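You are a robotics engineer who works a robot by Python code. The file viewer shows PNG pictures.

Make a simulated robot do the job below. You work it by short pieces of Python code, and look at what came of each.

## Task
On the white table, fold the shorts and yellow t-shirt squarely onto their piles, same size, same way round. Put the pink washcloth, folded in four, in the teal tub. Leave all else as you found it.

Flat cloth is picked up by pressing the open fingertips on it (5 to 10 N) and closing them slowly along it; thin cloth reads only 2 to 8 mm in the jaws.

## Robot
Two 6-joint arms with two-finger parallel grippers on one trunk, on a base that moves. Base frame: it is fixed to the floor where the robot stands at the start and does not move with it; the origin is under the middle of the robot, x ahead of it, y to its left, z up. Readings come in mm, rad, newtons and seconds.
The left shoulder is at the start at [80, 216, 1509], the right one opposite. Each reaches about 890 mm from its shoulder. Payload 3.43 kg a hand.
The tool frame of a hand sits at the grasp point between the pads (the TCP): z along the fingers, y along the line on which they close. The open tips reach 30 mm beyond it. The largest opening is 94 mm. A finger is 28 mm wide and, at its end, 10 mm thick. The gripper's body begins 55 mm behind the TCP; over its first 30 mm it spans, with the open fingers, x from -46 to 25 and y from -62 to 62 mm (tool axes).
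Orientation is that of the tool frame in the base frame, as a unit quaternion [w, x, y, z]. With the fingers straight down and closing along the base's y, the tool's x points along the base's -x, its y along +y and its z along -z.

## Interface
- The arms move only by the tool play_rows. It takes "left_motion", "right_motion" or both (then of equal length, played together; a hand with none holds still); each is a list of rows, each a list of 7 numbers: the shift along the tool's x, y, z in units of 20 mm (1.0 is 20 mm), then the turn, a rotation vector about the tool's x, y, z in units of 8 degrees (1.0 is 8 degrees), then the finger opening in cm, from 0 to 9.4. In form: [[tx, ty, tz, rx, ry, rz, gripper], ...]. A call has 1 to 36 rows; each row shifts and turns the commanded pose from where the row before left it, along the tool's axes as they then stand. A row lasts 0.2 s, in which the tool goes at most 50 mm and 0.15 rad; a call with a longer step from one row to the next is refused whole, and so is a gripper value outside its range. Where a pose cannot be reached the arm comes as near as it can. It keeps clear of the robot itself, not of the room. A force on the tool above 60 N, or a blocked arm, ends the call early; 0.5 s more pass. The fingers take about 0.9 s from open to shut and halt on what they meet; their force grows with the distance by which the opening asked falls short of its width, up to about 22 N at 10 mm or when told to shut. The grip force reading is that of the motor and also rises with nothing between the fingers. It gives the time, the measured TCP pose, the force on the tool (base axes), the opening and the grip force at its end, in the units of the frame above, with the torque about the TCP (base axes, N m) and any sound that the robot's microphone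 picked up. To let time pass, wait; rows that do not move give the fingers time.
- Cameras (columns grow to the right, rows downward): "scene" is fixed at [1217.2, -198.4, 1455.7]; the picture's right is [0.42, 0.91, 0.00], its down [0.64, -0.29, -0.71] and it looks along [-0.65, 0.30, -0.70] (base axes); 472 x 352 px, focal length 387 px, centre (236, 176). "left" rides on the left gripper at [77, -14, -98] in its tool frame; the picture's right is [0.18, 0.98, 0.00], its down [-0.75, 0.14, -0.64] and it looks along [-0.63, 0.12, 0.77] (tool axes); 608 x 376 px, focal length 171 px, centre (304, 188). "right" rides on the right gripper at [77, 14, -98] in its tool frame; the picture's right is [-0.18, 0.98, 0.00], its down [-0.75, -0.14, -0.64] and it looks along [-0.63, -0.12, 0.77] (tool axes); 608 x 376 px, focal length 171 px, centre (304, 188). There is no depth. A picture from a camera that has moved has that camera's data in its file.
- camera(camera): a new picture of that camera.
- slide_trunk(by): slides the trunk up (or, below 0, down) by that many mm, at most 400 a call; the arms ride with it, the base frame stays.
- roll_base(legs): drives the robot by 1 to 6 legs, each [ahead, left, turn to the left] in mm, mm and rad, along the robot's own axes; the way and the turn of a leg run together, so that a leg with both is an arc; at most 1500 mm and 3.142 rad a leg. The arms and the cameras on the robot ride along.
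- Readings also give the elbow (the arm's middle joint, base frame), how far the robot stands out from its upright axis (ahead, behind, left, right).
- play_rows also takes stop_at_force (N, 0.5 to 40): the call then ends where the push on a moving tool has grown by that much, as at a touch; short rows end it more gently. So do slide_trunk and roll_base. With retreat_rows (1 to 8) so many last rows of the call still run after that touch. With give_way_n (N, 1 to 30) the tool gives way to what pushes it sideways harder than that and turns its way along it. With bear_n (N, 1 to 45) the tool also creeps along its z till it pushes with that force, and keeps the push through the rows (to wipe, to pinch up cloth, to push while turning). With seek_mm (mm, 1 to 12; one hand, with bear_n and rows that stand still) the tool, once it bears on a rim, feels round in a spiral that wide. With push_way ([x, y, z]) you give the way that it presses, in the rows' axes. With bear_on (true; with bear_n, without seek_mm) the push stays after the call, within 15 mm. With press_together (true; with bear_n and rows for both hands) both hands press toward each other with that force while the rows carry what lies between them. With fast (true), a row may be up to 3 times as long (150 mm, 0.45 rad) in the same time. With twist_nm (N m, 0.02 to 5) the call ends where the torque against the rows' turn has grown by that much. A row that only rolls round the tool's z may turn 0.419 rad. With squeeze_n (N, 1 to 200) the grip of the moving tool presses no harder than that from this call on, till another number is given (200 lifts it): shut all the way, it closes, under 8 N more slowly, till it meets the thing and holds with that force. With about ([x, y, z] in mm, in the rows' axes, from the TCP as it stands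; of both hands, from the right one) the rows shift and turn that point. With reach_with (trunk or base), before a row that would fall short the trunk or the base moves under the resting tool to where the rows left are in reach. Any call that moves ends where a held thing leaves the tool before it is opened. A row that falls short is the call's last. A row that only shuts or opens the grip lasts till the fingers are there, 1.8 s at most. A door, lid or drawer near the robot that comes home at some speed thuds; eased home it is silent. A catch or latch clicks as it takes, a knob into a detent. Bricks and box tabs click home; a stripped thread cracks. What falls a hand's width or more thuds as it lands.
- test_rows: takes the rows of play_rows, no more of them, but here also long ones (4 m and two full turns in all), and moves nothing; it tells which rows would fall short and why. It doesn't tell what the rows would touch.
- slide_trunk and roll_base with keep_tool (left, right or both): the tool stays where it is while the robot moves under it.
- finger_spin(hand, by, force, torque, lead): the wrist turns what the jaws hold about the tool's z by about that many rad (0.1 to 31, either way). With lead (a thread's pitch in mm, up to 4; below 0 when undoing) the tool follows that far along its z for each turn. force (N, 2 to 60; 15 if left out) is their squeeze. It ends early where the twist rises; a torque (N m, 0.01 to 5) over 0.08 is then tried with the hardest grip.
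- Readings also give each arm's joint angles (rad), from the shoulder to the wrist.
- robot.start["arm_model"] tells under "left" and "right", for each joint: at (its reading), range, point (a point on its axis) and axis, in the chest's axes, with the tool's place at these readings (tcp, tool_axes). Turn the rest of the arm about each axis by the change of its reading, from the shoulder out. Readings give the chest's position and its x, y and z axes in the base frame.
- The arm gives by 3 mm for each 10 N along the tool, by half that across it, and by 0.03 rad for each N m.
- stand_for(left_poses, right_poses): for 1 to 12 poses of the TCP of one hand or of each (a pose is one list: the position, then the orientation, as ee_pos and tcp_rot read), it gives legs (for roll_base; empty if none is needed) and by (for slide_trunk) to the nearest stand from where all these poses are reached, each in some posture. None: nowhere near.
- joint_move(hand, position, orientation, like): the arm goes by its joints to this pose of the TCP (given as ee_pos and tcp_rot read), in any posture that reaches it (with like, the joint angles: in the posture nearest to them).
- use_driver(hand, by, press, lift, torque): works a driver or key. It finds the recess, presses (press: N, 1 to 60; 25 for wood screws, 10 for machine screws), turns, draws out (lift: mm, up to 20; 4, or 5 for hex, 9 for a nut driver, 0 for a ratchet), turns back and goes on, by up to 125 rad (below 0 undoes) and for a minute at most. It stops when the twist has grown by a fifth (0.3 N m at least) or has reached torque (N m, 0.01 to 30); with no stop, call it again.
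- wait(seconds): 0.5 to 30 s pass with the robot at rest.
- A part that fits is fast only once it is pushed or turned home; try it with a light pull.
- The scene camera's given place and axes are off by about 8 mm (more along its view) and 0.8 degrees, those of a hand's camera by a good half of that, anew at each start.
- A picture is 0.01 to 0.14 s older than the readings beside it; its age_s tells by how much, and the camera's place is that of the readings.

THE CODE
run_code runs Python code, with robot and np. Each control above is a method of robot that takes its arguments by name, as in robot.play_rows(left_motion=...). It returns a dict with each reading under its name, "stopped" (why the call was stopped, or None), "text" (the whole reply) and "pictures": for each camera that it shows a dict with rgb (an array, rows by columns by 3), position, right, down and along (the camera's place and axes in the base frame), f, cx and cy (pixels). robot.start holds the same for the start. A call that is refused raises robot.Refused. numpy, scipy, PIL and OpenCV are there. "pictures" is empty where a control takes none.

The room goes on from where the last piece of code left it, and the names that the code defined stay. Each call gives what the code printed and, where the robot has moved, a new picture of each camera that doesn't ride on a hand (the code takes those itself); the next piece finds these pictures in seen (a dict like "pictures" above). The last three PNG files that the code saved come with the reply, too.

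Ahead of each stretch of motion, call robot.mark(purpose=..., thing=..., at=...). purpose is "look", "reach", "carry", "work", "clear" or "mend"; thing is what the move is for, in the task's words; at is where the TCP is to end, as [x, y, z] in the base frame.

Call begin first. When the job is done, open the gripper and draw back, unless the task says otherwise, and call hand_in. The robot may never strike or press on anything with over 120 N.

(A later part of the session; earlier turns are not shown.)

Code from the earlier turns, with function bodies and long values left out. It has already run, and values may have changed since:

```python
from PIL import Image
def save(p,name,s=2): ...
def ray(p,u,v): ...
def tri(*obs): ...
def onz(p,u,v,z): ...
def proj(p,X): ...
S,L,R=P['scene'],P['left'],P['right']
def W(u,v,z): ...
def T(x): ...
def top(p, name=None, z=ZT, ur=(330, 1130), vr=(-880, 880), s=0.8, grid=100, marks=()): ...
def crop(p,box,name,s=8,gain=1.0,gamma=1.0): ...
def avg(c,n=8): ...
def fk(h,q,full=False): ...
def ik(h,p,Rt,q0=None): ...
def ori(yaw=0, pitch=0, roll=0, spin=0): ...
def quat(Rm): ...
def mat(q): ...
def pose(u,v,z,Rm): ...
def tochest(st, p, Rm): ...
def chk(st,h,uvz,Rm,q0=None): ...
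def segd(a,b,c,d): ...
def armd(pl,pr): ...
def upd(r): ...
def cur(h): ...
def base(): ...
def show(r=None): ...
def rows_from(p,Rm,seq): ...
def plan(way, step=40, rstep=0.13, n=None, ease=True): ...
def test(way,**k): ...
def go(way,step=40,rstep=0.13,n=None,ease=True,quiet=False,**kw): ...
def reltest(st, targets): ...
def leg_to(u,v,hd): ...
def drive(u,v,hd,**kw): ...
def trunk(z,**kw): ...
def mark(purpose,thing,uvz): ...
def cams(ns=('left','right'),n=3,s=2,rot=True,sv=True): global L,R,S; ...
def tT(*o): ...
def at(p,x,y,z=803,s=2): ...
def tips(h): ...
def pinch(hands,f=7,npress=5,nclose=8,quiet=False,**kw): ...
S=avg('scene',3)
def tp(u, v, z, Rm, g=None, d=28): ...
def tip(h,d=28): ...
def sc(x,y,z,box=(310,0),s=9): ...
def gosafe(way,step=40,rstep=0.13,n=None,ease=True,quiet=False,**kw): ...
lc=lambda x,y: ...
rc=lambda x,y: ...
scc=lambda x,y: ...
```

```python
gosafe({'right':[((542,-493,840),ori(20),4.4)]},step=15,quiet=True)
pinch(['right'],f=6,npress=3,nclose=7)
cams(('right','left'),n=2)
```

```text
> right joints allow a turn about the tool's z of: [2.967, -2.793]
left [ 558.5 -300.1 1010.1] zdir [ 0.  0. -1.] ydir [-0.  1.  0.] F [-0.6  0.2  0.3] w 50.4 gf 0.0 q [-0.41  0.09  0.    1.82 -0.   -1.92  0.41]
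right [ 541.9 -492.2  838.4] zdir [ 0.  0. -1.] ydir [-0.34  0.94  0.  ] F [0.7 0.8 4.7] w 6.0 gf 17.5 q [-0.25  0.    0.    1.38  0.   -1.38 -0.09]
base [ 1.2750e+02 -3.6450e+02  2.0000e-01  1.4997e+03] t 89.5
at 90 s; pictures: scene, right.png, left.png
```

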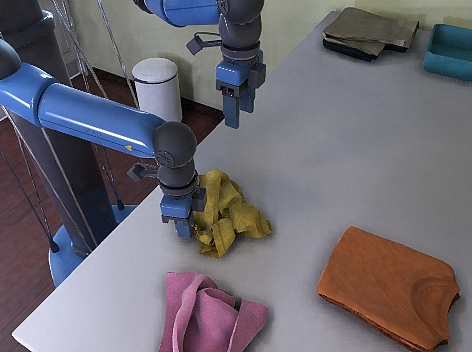

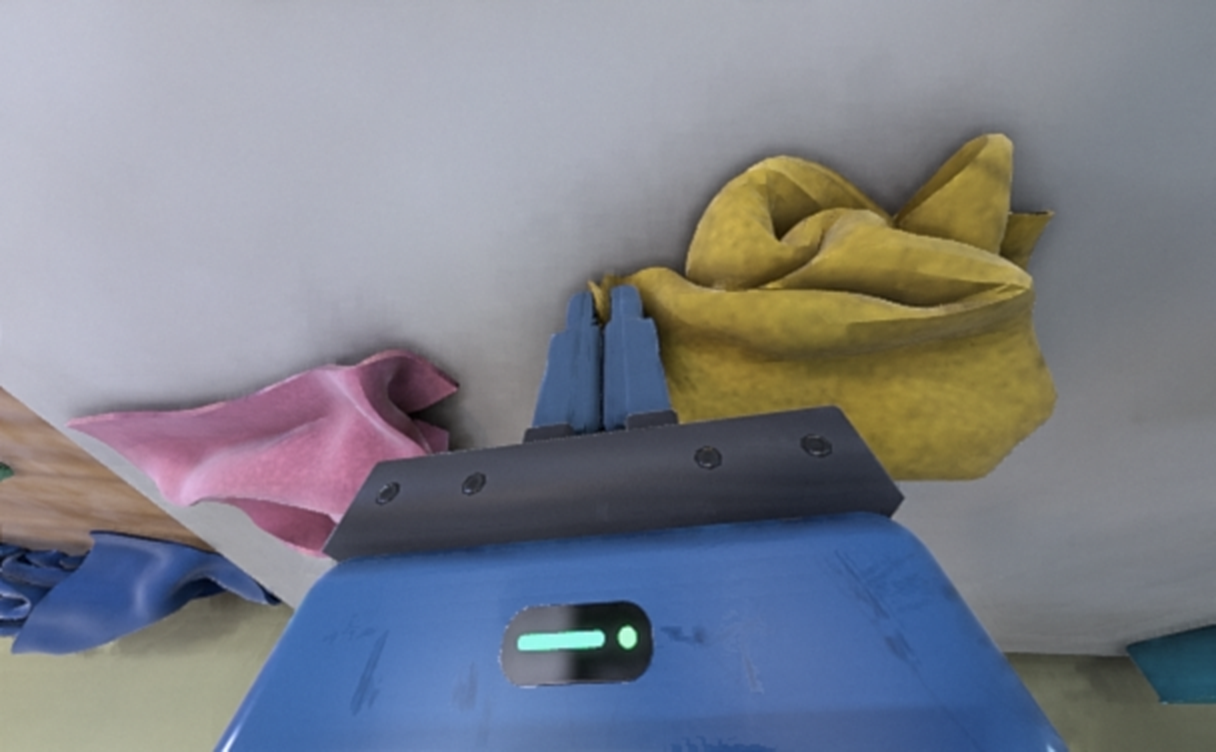

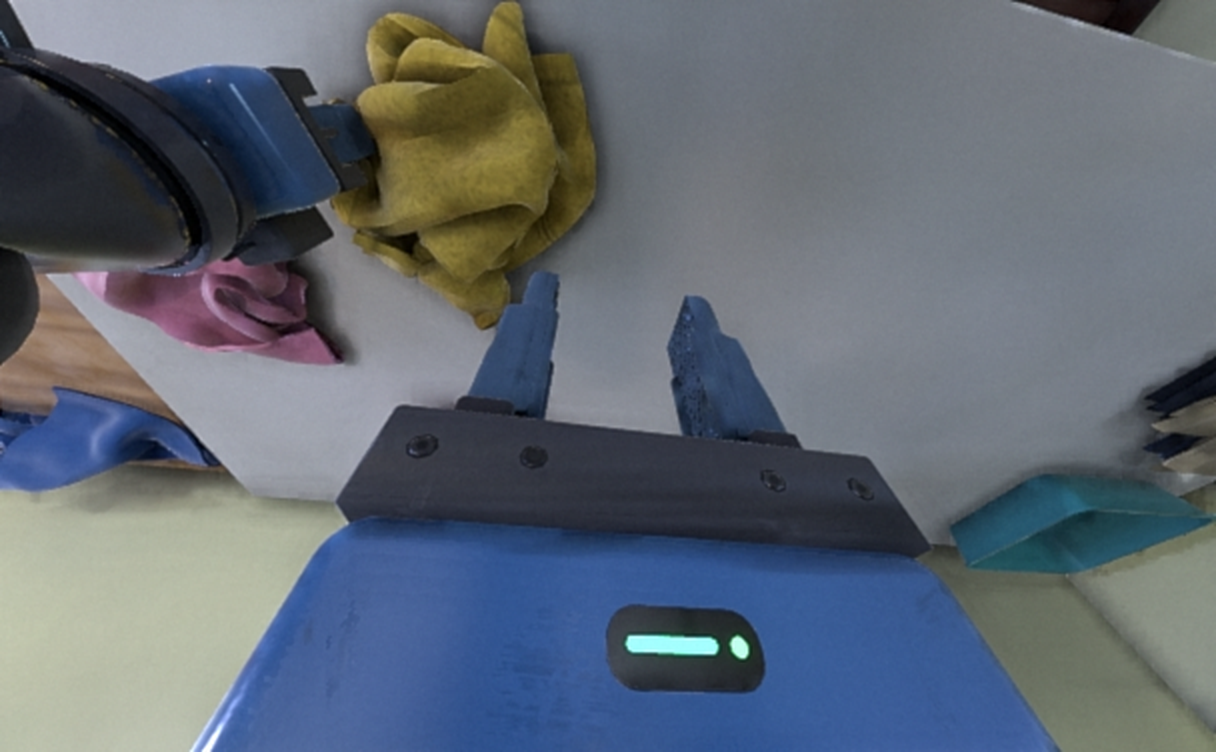

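```python
for p,z,u in [(60,1380,720),(70,1420,720),(60,1400,780)]:
    w={'right':[tp(560,-470,950,ori(0,12,0,35)),tp(630,-400,1150,ori(0,38,0,65)),tp(u,-340,z,ori(0,p,0,90))],
       'left':[tp(560,-220,1000,ori(-15,10)),tp(550,-100,1040,ori(-40,35)),tp(540,-50,1080,ori(-60,60))]}
    test(w)
```

```text
18 rows: every row is in reach
18 rows: every row is in reach
19 rows: every row is in reach
at 90 s; pictures: scene
```

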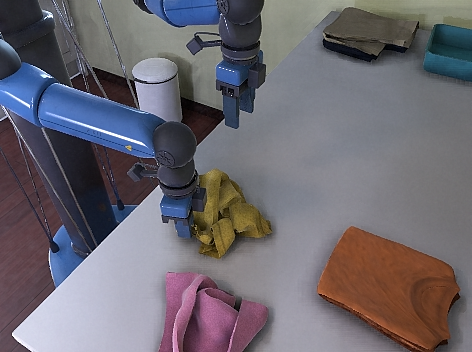

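```python
mark('work','yellow t-shirt',(690,-340,1420))
w={'right':[tp(560,-470,950,ori(0,12,0,35)),tp(630,-400,1150,ori(0,38,0,65)),tp(700,-340,1410,ori(0,68,0,90))],
   'left':[tp(560,-220,1000,ori(-15,10)),tp(550,-100,1040,ori(-40,35)),tp(540,-50,1080,ori(-60,60))]}
go(w,step=35)
upd(robot.wait(seconds=1.5))
cams(('scene','left','right'),n=2)
```

```text
> left joints allow a turn about the tool's z of: [1.396, -4.363]
  > right joints allow a turn about the tool's z of: [4.189, -1.571]
left [ 530.3  -28.3 1093.1] zdir [ 0.43 -0.75 -0.5 ] ydir [ 0.87  0.5  -0.01] F [-0.4  1.8  0.1] w 50.4 gf 0.0 q [ 0.86  0.03  0.    1.84  1.12 -2.01 -1.46]
right [ 674.1 -339.  1417.6] zdir [ 0.93 -0.   -0.38] ydir [-0.38 -0.   -0.93] F [ 0.7 -1.  -1.5] w 5.2 gf 15.1 q [-0.72  0.55  0.    2.24 -0.66 -1.68 -1.34]
base [ 1.2860e+02 -3.6470e+02  2.0000e-01  1.4997e+03] t 94.1
at 96 s; pictures: scene, scene.png, left.png, right.png
```

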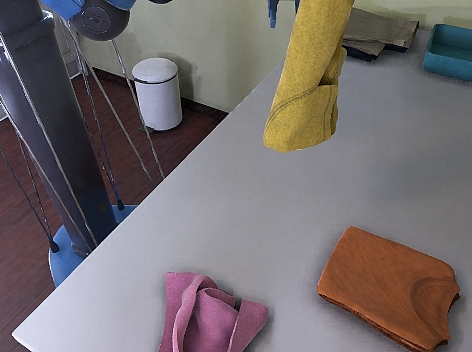

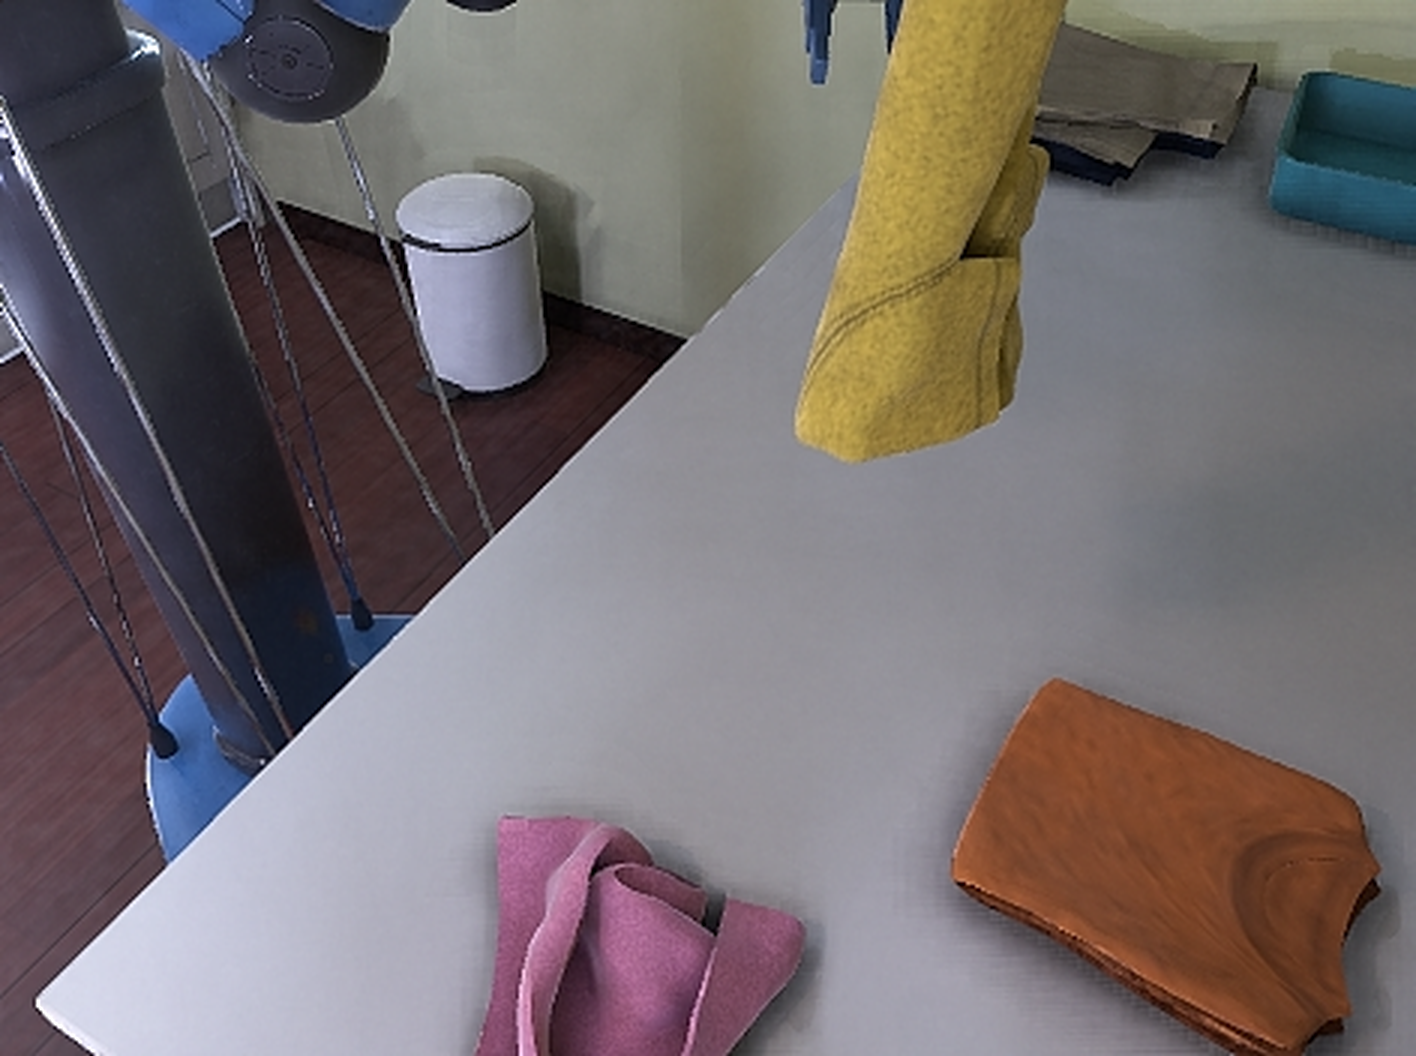

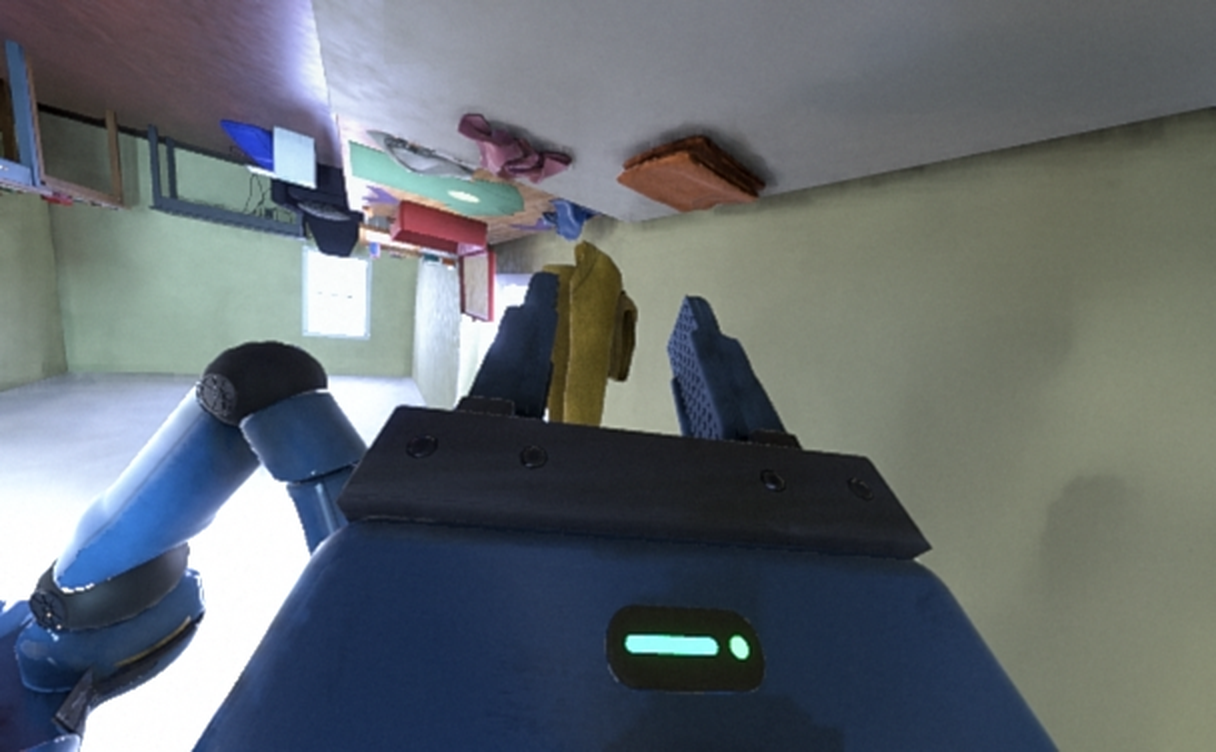

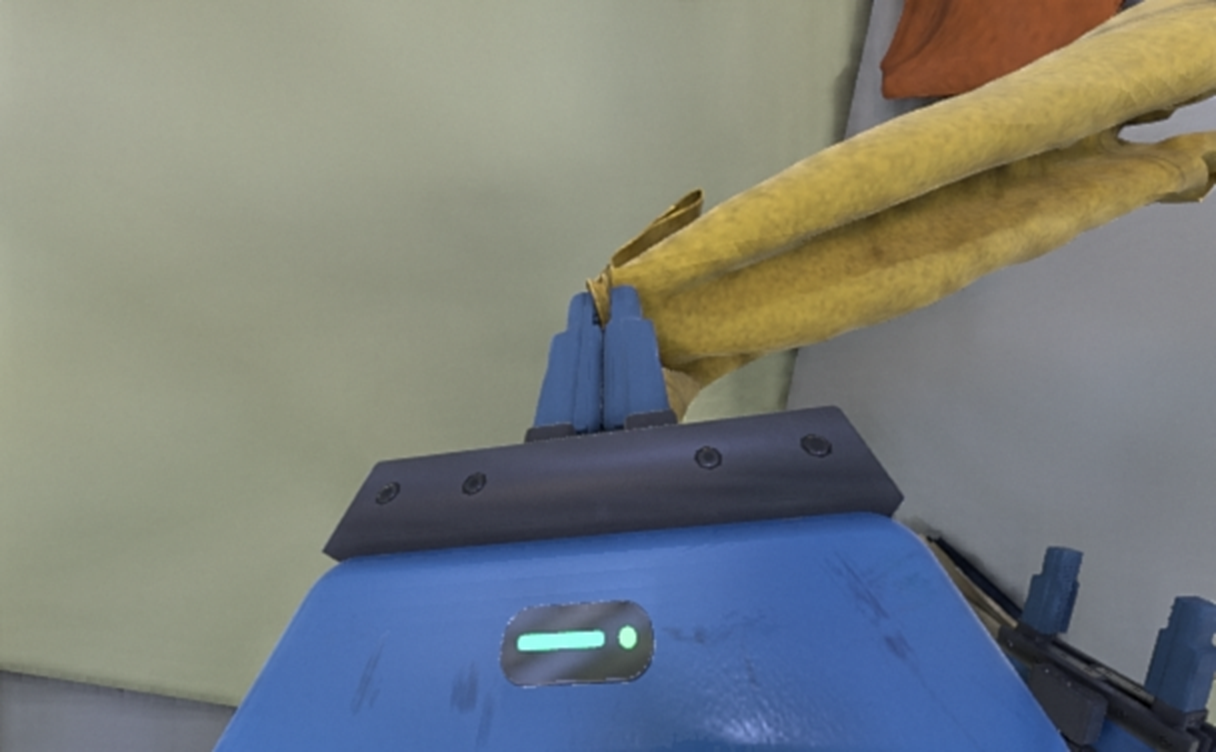

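```python
mark('reach','yellow t-shirt',(590,-170,1230))
gosafe({'left':[tp(600,-180,1235,ori(-50,85),5)]})
cams(('scene','left','right'),n=3,sv=False)
def up(p,name,box=None,s=3,gain=1.3,k=2):
    a=p['rgb'] if box is None else p['rgb'][box[1]:box[3],box[0]:box[2]]
    a=np.clip(a.astype(float)*gain,0,255).astype(np.uint8);a=np.rot90(a,k)
    im=Image.fromarray(np.ascontiguousarray(a));im.resize((im.width*s,im.height*s),Image.BICUBIC).save(name)
up(L,'a.png',(180,0,440,240),4,1.5)
```

```text
> left joints allow a turn about the tool's z of: [1.92, -4.014]
left [ 581.9 -159.1 1237.5] zdir [ 0.64 -0.77 -0.09] ydir [0.77 0.64 0.  ] F [-0.5  2.   0.4] w 50.4 gf 0.0 q [ 0.54 -0.13  0.    2.21  1.42 -1.48 -1.06]
right [ 674.1 -339.2 1417.3] zdir [ 0.93  0.   -0.38] ydir [-0.38  0.   -0.93] F [ 0.5 -1.5 -0.8] w 5.2 gf 15.9 q [-0.72  0.55  0.    2.24 -0.66 -1.68 -1.34]
base [ 1.2830e+02 -3.6490e+02  2.0000e-01  1.4997e+03] t 98.5
at 98 s; pictures: scene, a.png
```

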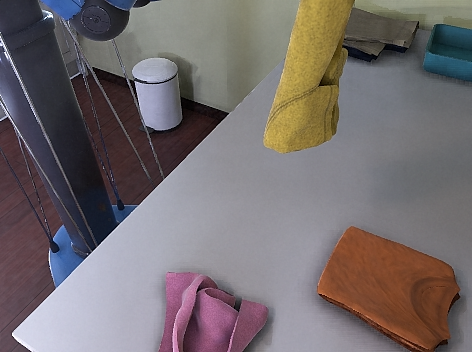

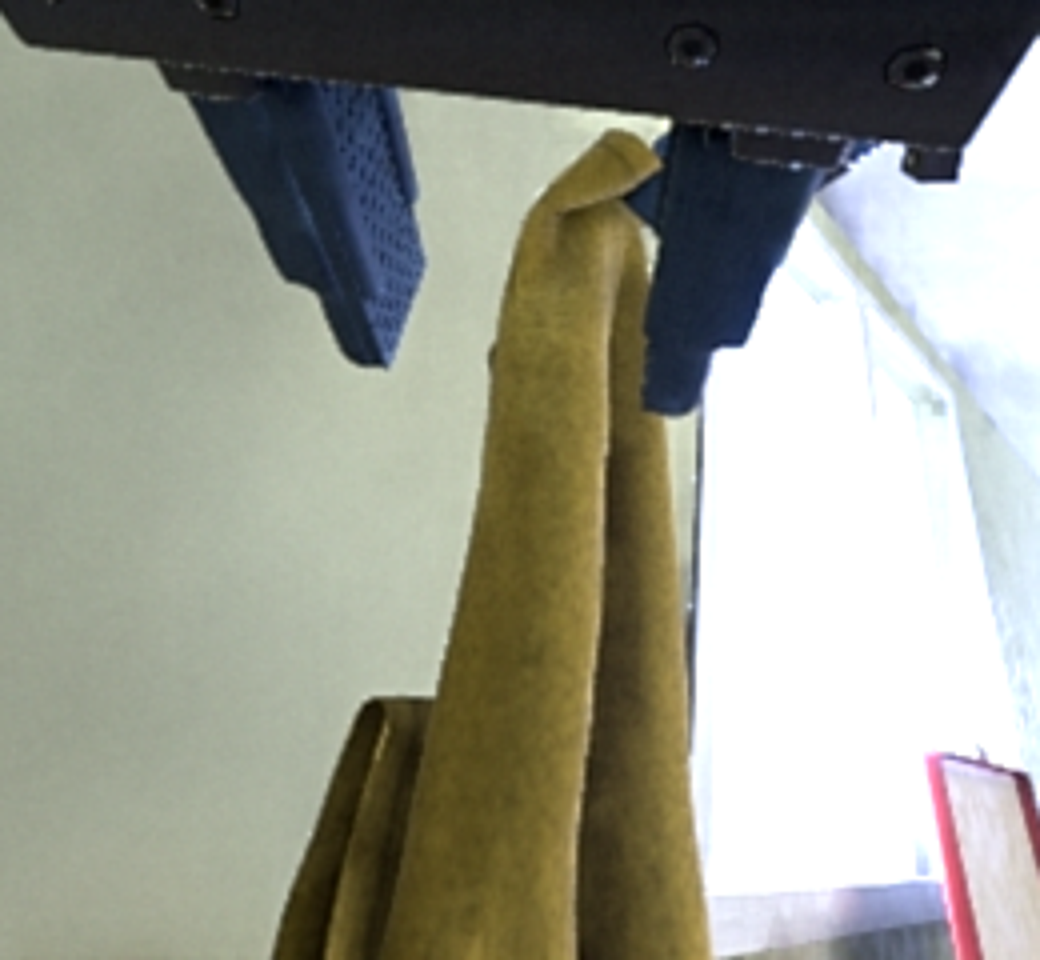

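```python
print(tT((L,345,65),(S,1045/3,148/3)))
for y,p in [(90,68),(80,75),(70,80),(90,85)]:
    test({'right':[tp(690,-340,1410,ori(y,p,0,90))]})
```

```text
(array([ 735.7, -267.8, 1157.8]), [5.3, 5.3])
15 rows: every row is in reach
13 rows: every row is in reach
12 rows: every row is in reach
15 rows: every row is in reach
at 98 s; pictures: scene
```

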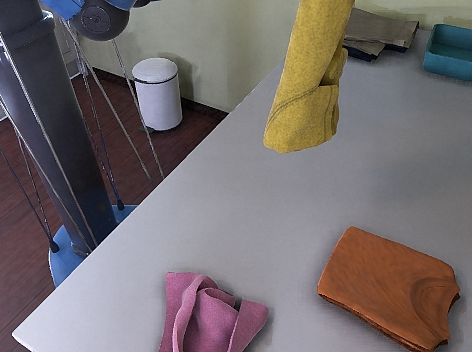

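```python
mark('work','yellow t-shirt',(690,-365,1440))
gosafe({'right':[tp(700,-340,1430,ori(70,75,0,90))],'left':[tp(610,-180,1195,ori(-50,85),5)]})
upd(robot.wait(seconds=1.5))
cams(('scene','left','right'),n=3,sv=False)
up(L,'a.png',(200,0,420,230),4,1.6)
crop(S,(240,0,380,170),'b.png',5,1.0)
```

```text
> left joints allow a turn about the tool's z of: [1.745, -4.189]
  > right joints allow a turn about the tool's z of: [4.887, -0.873]
left [ 592.3 -158.7 1197.1] zdir [ 0.64 -0.77 -0.09] ydir [0.77 0.64 0.  ] F [-1.2  2.3  0.7] w 50.4 gf 0.1 q [ 0.52 -0.15  0.    2.09  1.43 -1.45 -1.19]
right [ 691.  -366.6 1437.8] zdir [ 0.33  0.91 -0.26] ydir [-0.08 -0.25 -0.97] F [2.7 1.9 1.2] w 5.2 gf 15.5 q [-0.06  0.61  0.    2.06  1.09 -1.63 -2.  ]
base [ 1.2890e+02 -3.6490e+02  2.0000e-01  1.4997e+03] t 101.1
at 103 s; pictures: scene, a.png, b.png
```

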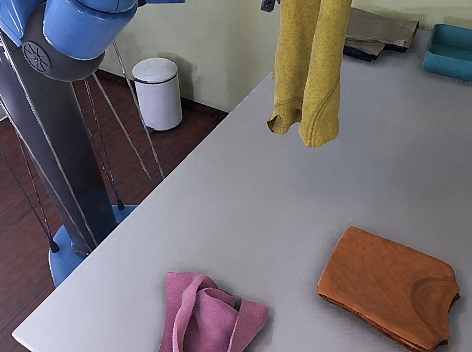

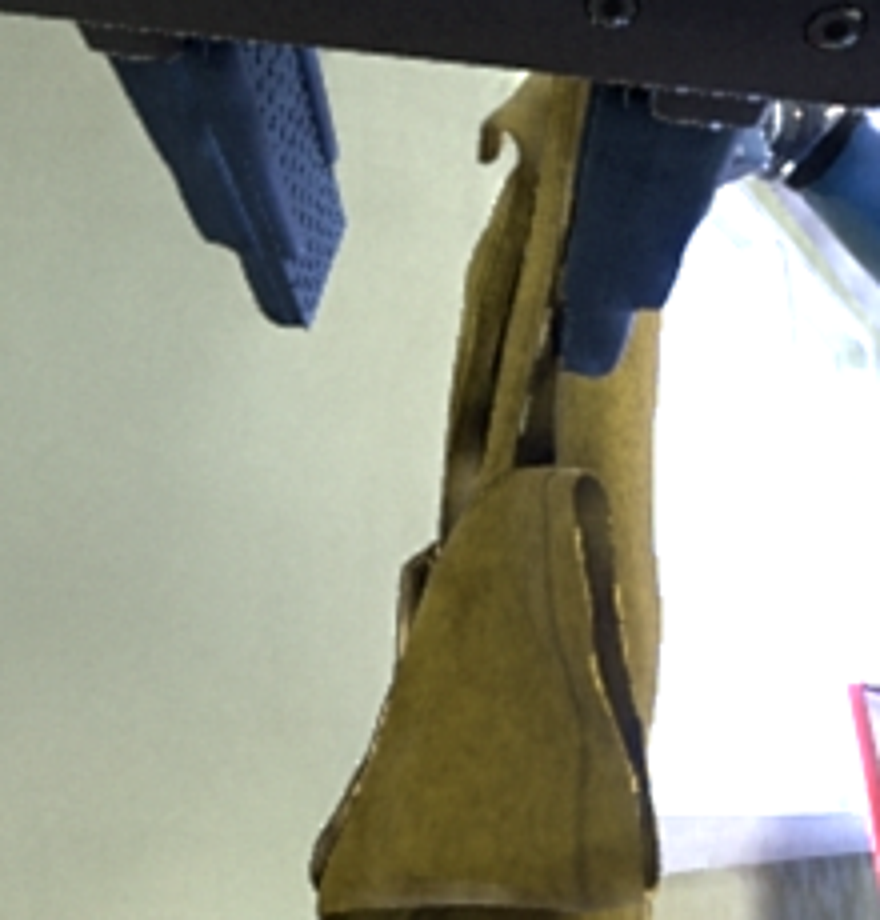

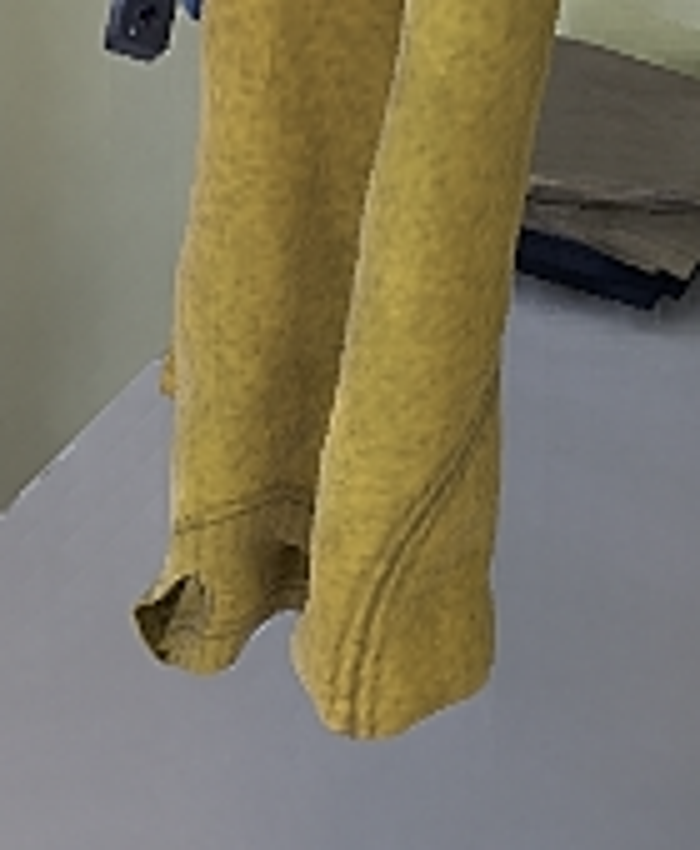

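```python
L=avg('left',10);R=avg('right',6)
up(L,'a.png',(270,60,370,225),7,2.0)
up(R,'b.png',(250,0,608,260),3,1.1,k=3)
```

```text
at 103 s; pictures: a.png, b.png
```

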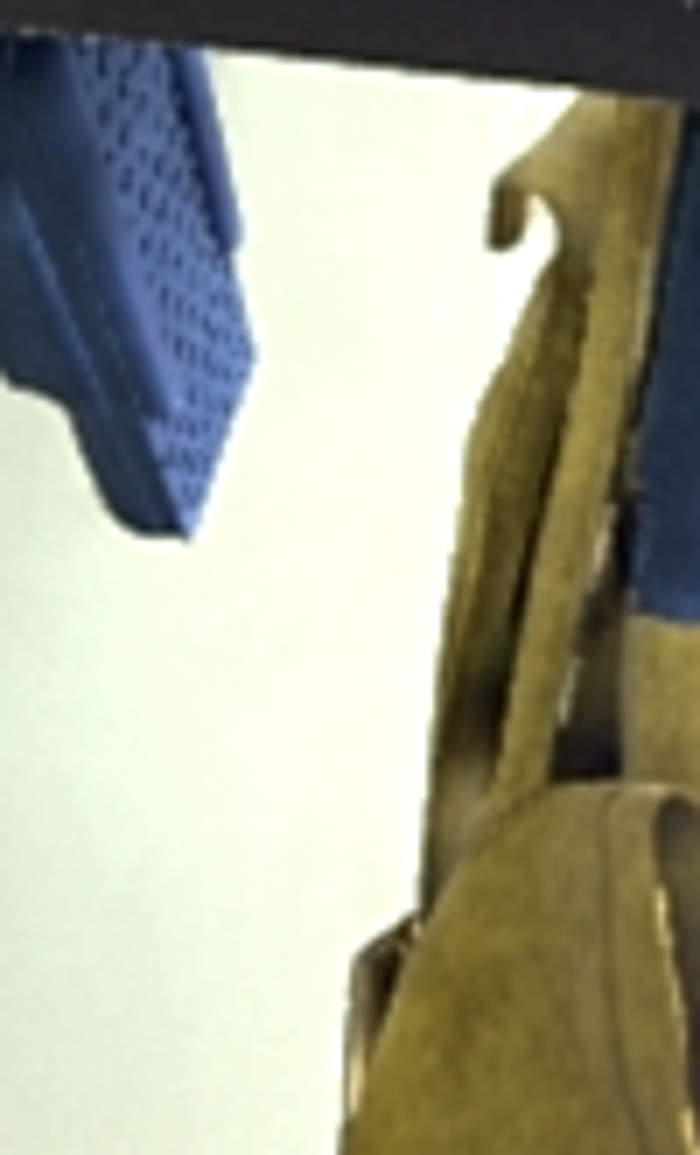

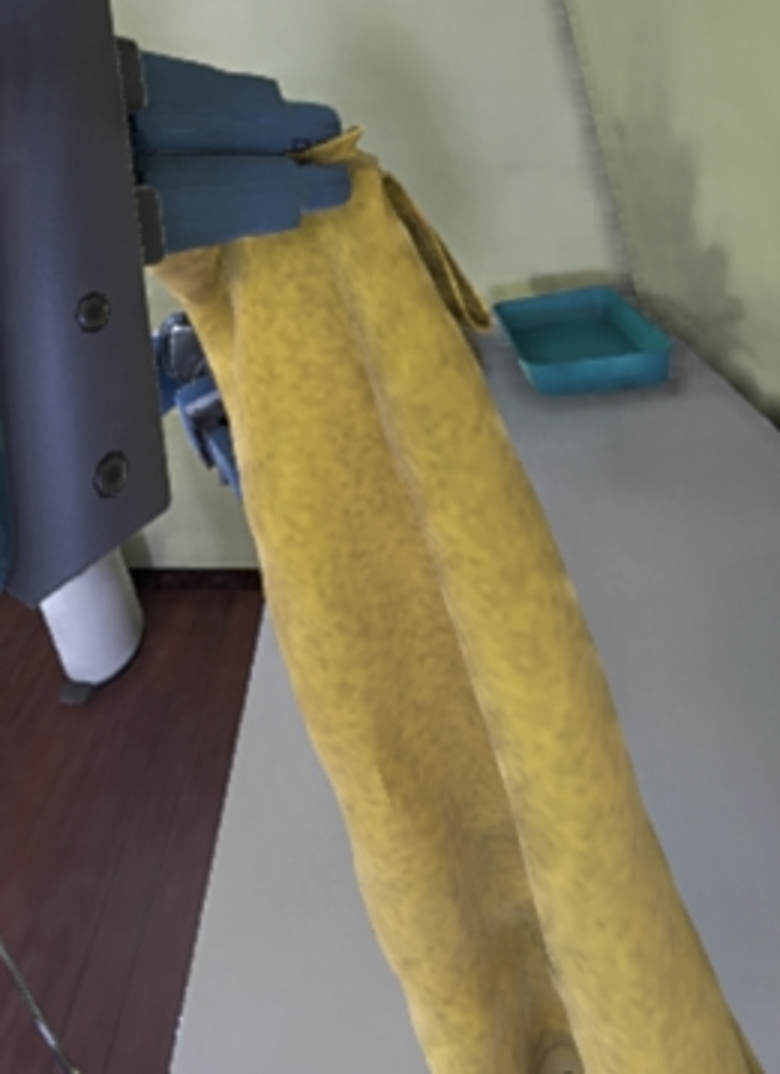

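```python
mark('carry','yellow t-shirt',(480,50,860))
drive(130,60,0)
w={'right':[tp(880,40,1330,ori(-15,70,0,90)),tp(870,40,1230,ori(-15,62,0,90)),tp(700,30,1030,ori(-10,45,0,90)),tp(500,20,835,ori(0,30,0,90))],
   'left':[tp(600,330,1150,ori(-25,50)),tp(590,330,1110,ori(-15,30)),tp(580,300,1060,ori(-8,12)),tp(580,270,1020,ori(0,5))]}
test(w,step=35)
```

```text
left [ 593.5  271.1 1197. ] zdir [ 0.64 -0.77 -0.09] ydir [0.77 0.64 0.  ] F [-1.6  1.7 -1. ] w 50.4 gf 0.0 q [ 0.52 -0.15  0.    2.09  1.42 -1.45 -1.19]
right [ 691.9   63.9 1437.5] zdir [ 0.33  0.91 -0.26] ydir [-0.09 -0.25 -0.97] F [ 2.1  1.3 -0.6] w 5.2 gf 16.0 q [-0.07  0.61  0.    2.06  1.08 -1.62 -2.  ]
base [ 129.7   66.2    0.  1499.7] t 106.4
32 rows: every row is in reach
at 107 s; pictures: scene
```

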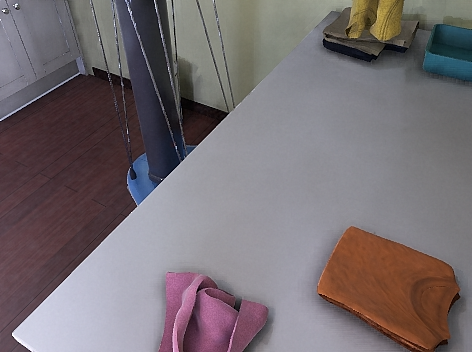

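```python
go(w,step=35)
cams(('scene','left','right'),n=4)
top(S,'right.png',z=810,ur=(400,1080),vr=(-300,400),s=1.5,grid=50);
```

```text
> left joints allow a turn about the tool's z of: [2.967, -2.967]
  > right joints allow a turn about the tool's z of: [3.491, -2.269]
left [ 577.8  269.5 1047.8] zdir [ 0.09  0.   -1.  ] ydir [0. 1. 0.] F [-0.4  0.1  1.4] w 50.4 gf 0.0 q [-0.03  0.04  0.    2.01 -0.   -1.96  0.03]
right [484.6  19.4 859.4] zdir [ 0.5   0.   -0.87] ydir [-0.87 -0.   -0.5 ] F [ 0.7 -1.  -1.9] w 5.2 gf 15.2 q [-0.78 -0.27  0.    1.63 -0.42 -1.01 -0.64]
base [ 129.3   64.4    0.  1499.7] t 115.2
at 116 s; pictures: scene, scene.png, left.png, right.png
```

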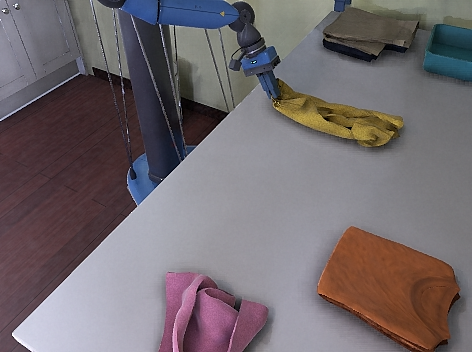

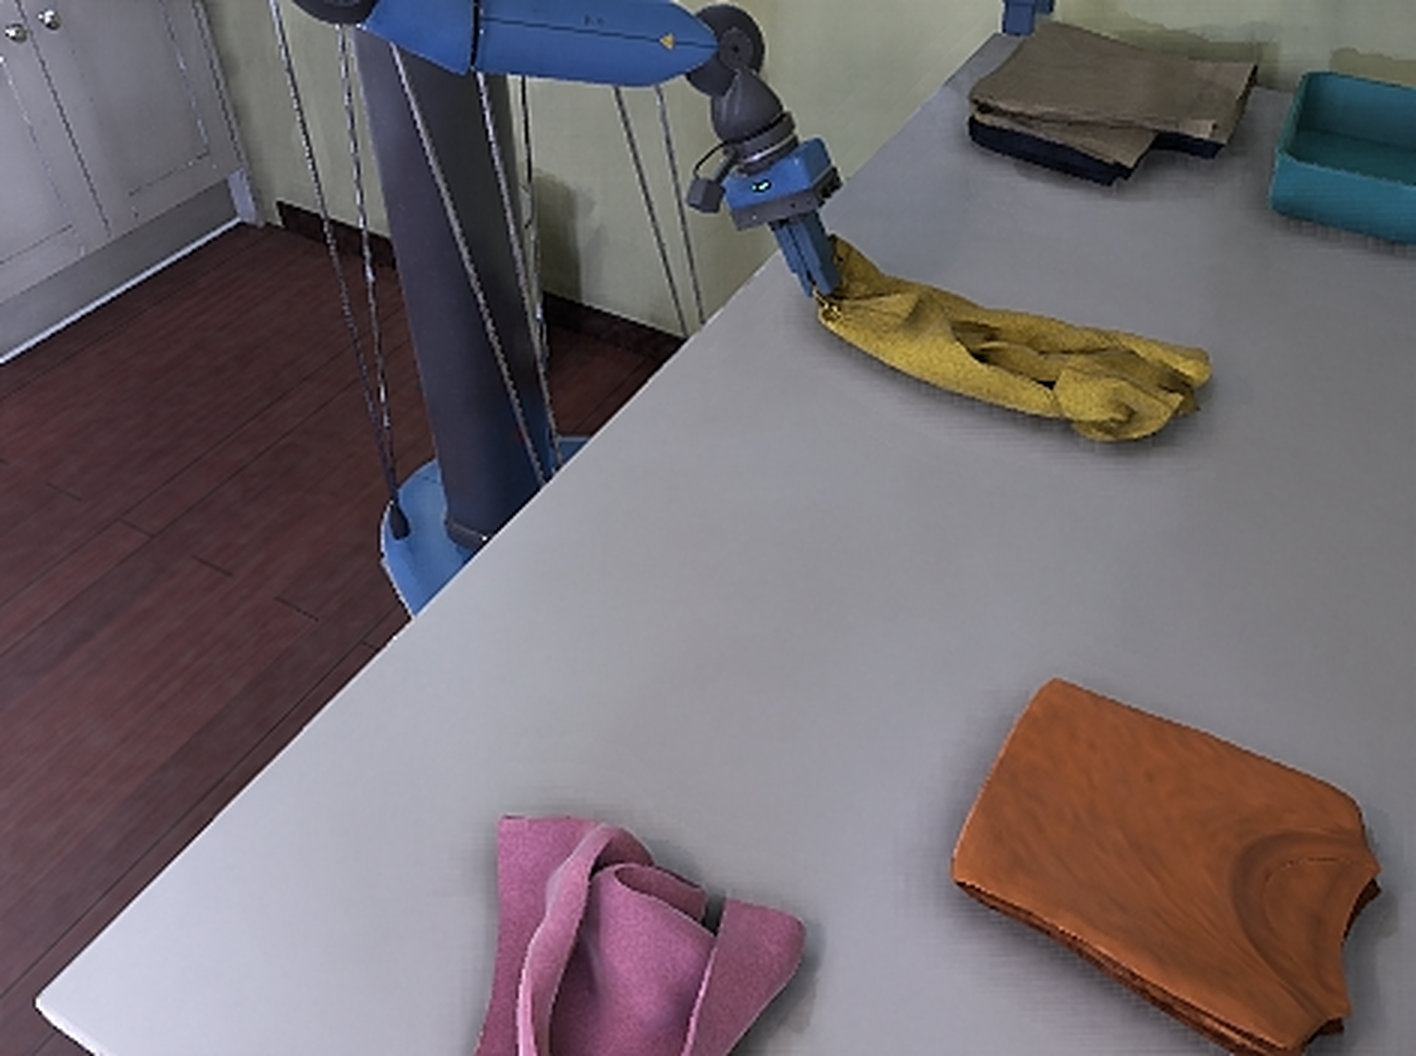

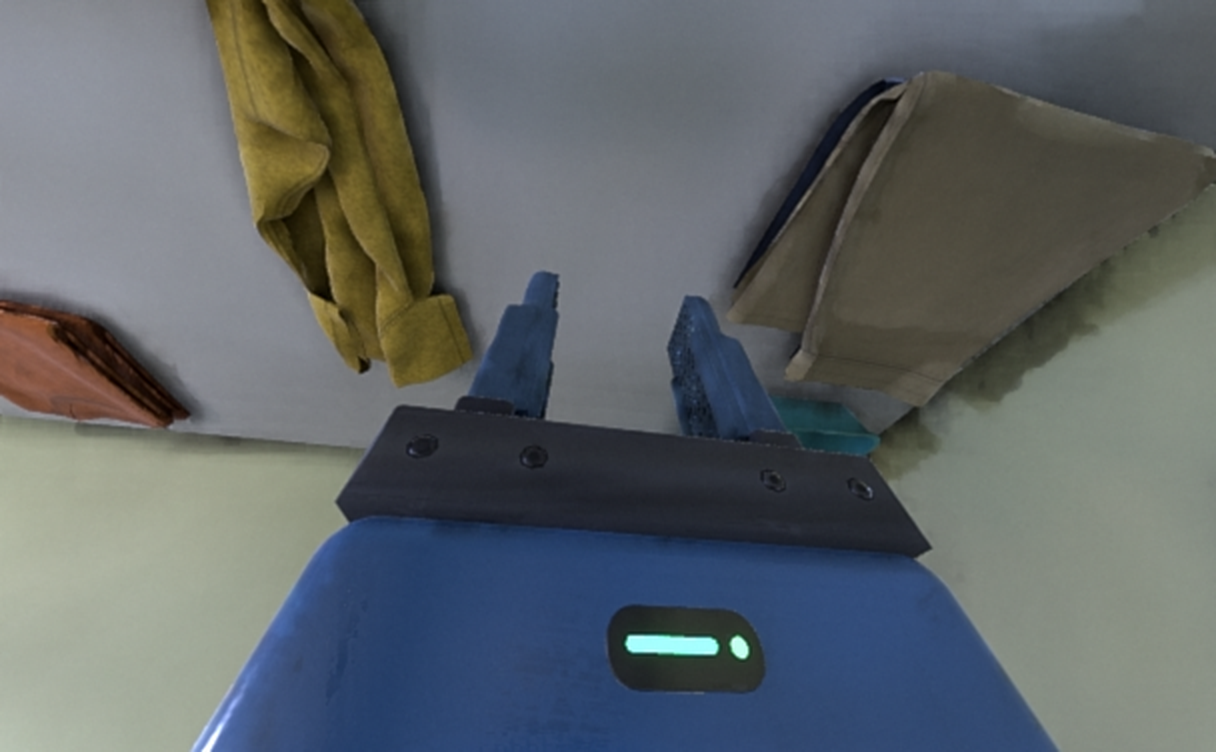

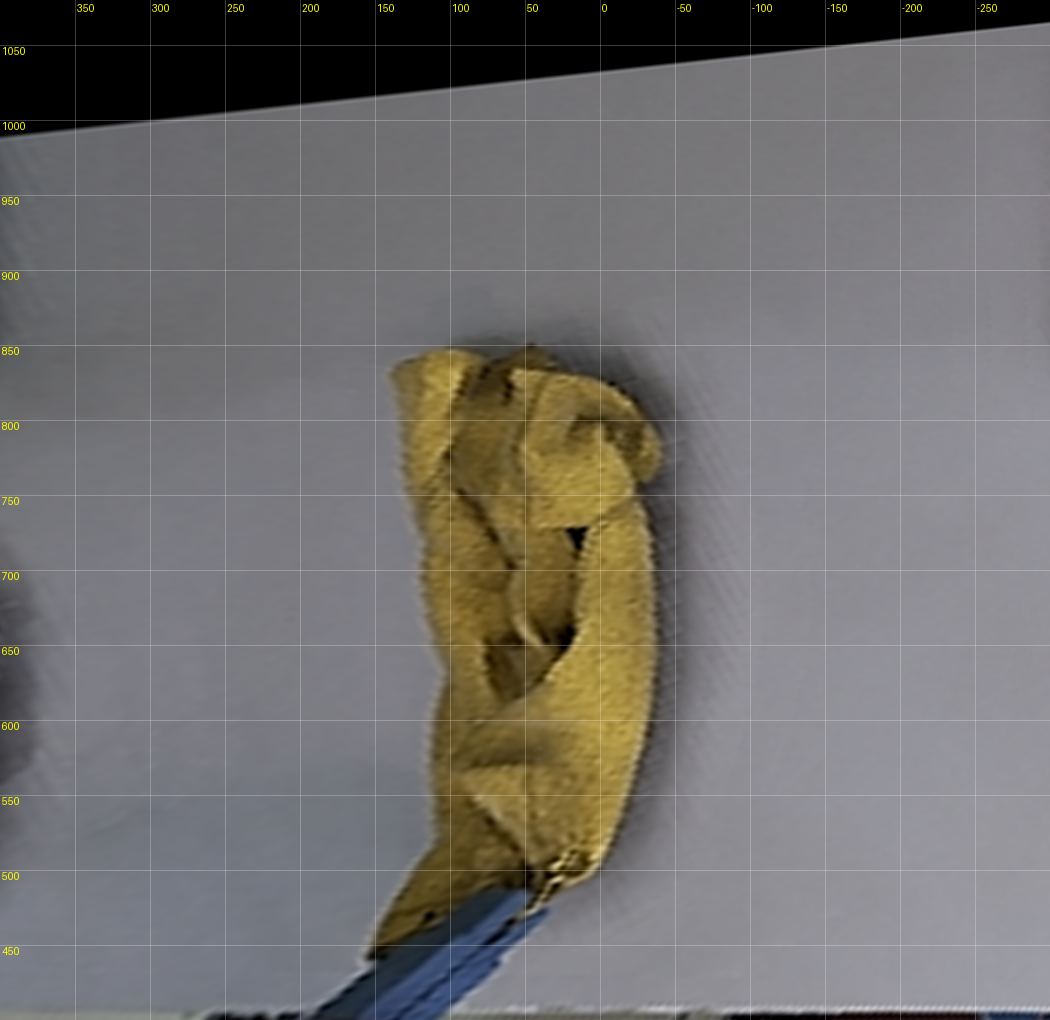

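```python
mark('reach','yellow t-shirt',(600,130,980))
gosafe({'left':[((590,135,985),ori(0,0),5)]})
cams(('scene','left','right'),n=6,sv=False)
top(L,'a.png',z=820,ur=(430,900),vr=(-120,220),s=2.4,grid=50)
up(R,'b.png',(150,0,560,260),3,1.3,k=0)
crop(S,(255,65,415,160),'c.png',8,1.3)
```

```text
> left joints allow a turn about the tool's z of: [3.316, -2.618]
left [590.1 134.5 984.8] zdir [ 0.  0. -1.] ydir [-0.  1.  0.] F [1.2 1.5 0.4] w 50.4 gf 0.0 q [-0.37  0.15  0.    1.67 -0.   -1.82  0.37]
right [485.2  19.6 859.8] zdir [ 0.5   0.   -0.87] ydir [-0.87 -0.   -0.5 ] F [ 0.6 -0.8 -2. ] w 5.2 gf 15.7 q [-0.77 -0.27  0.    1.63 -0.42 -1.01 -0.64]
base [ 129.5   64.4    0.  1499.7] t 117.1
at 117 s; pictures: scene, a.png, b.png, c.png
```

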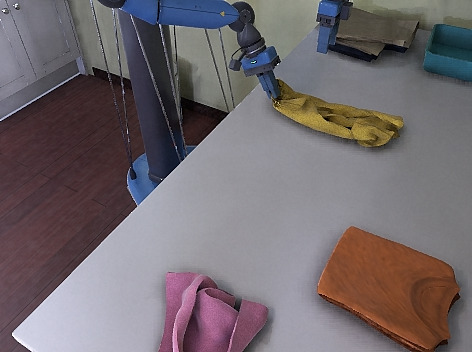

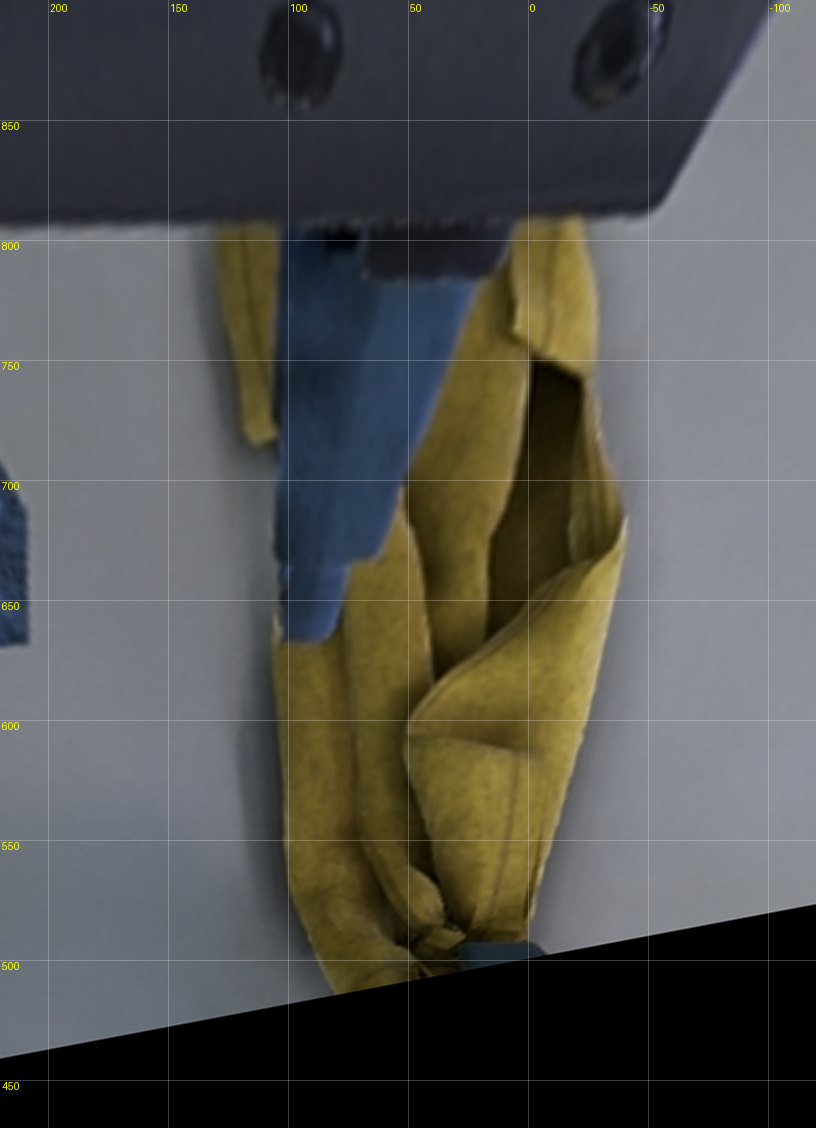

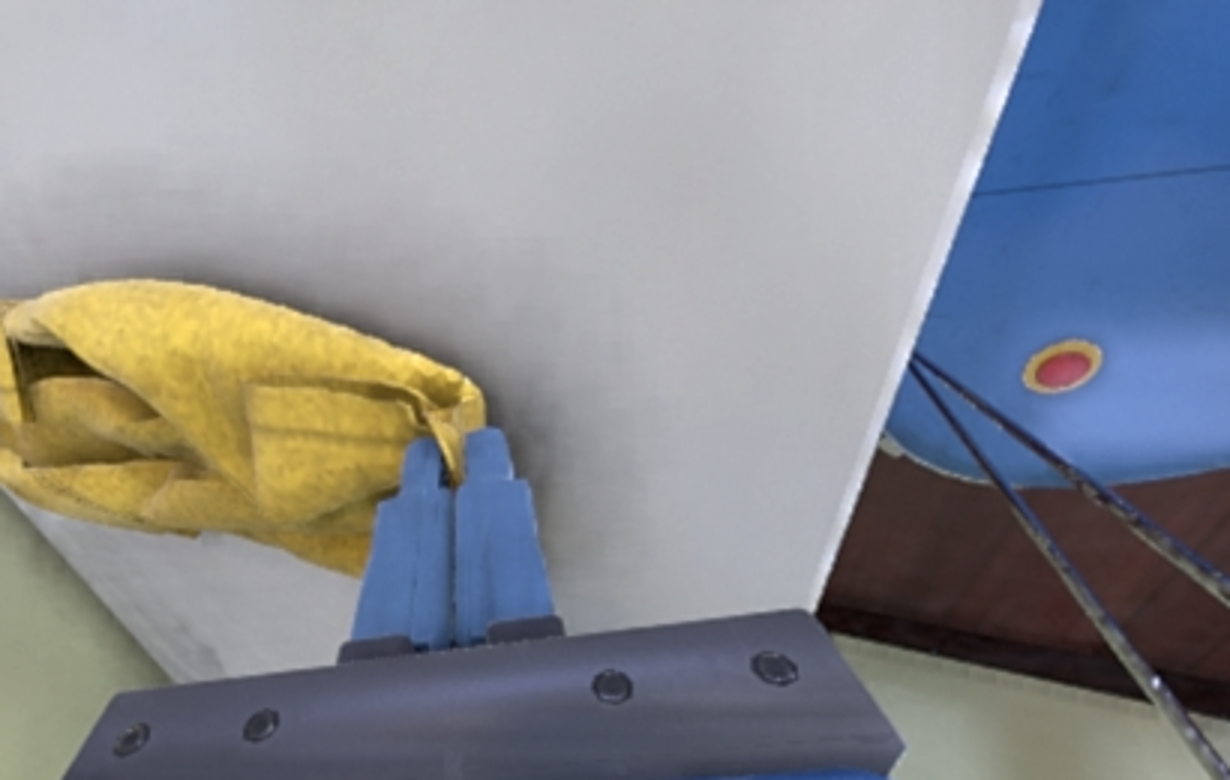

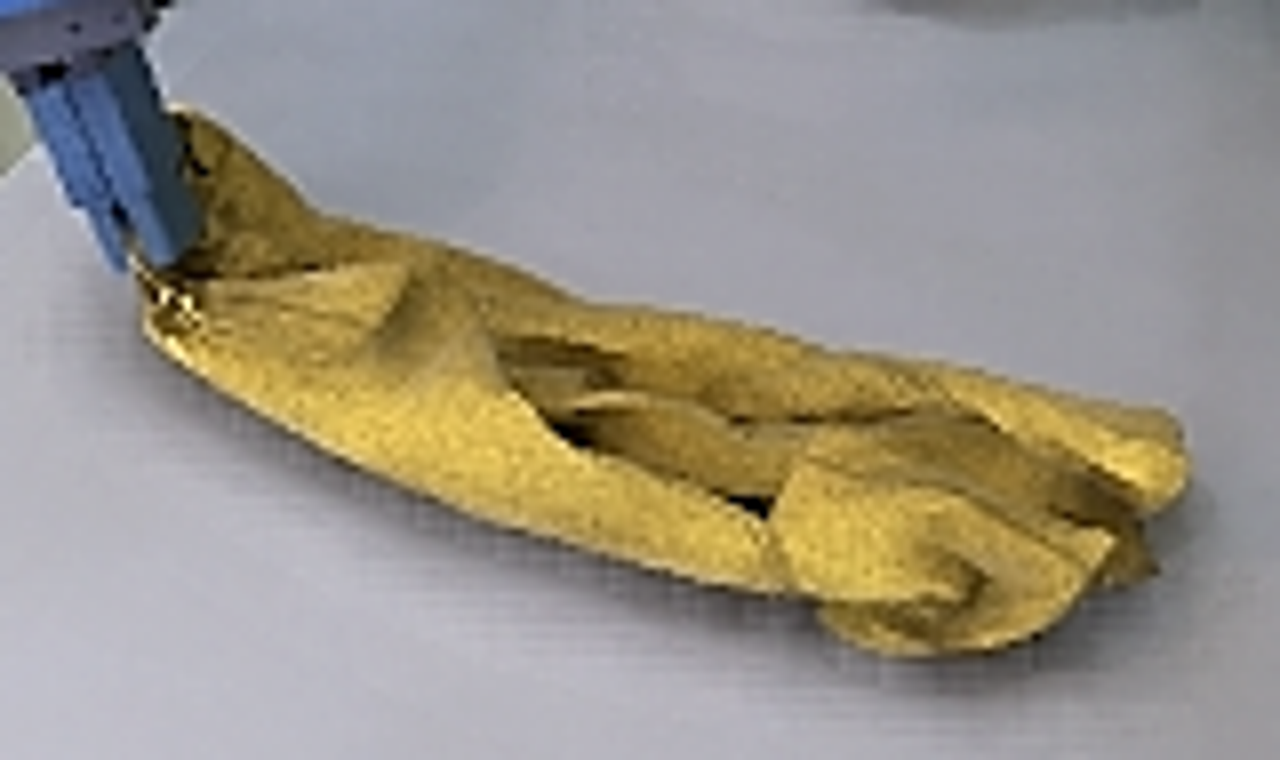

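```python
mark('look','yellow t-shirt',(740,25,975))
gosafe({'left':[((745,30,975),ori(-90,0),6)]})
cams(('left',),n=8,sv=False)
top(L,'a.png',z=820,ur=(460,900),vr=(-100,200),s=2.6,grid=50)
up(L,'b.png',(80,0,480,190),3,1.5,k=0)
```

```text
> left joints allow a turn about the tool's z of: [1.745, -4.014]
left [744.1  29.8 974.8] zdir [-0.01 -0.   -1.  ] ydir [ 1.   -0.   -0.01] F [1.8 1.9 0.1] w 59.2 gf 0.0 q [-0.44  0.8   0.    0.6   0.   -1.4  -1.14]
right [485.3  19.5 859.7] zdir [ 0.5   0.   -0.87] ydir [-0.87 -0.   -0.5 ] F [ 0.3 -1.1 -2.1] w 5.2 gf 15.3 q [-0.77 -0.27  0.    1.63 -0.42 -1.01 -0.64]
base [ 129.6   64.3    0.  1499.7] t 120.5
at 121 s; pictures: scene, a.png, b.png
```

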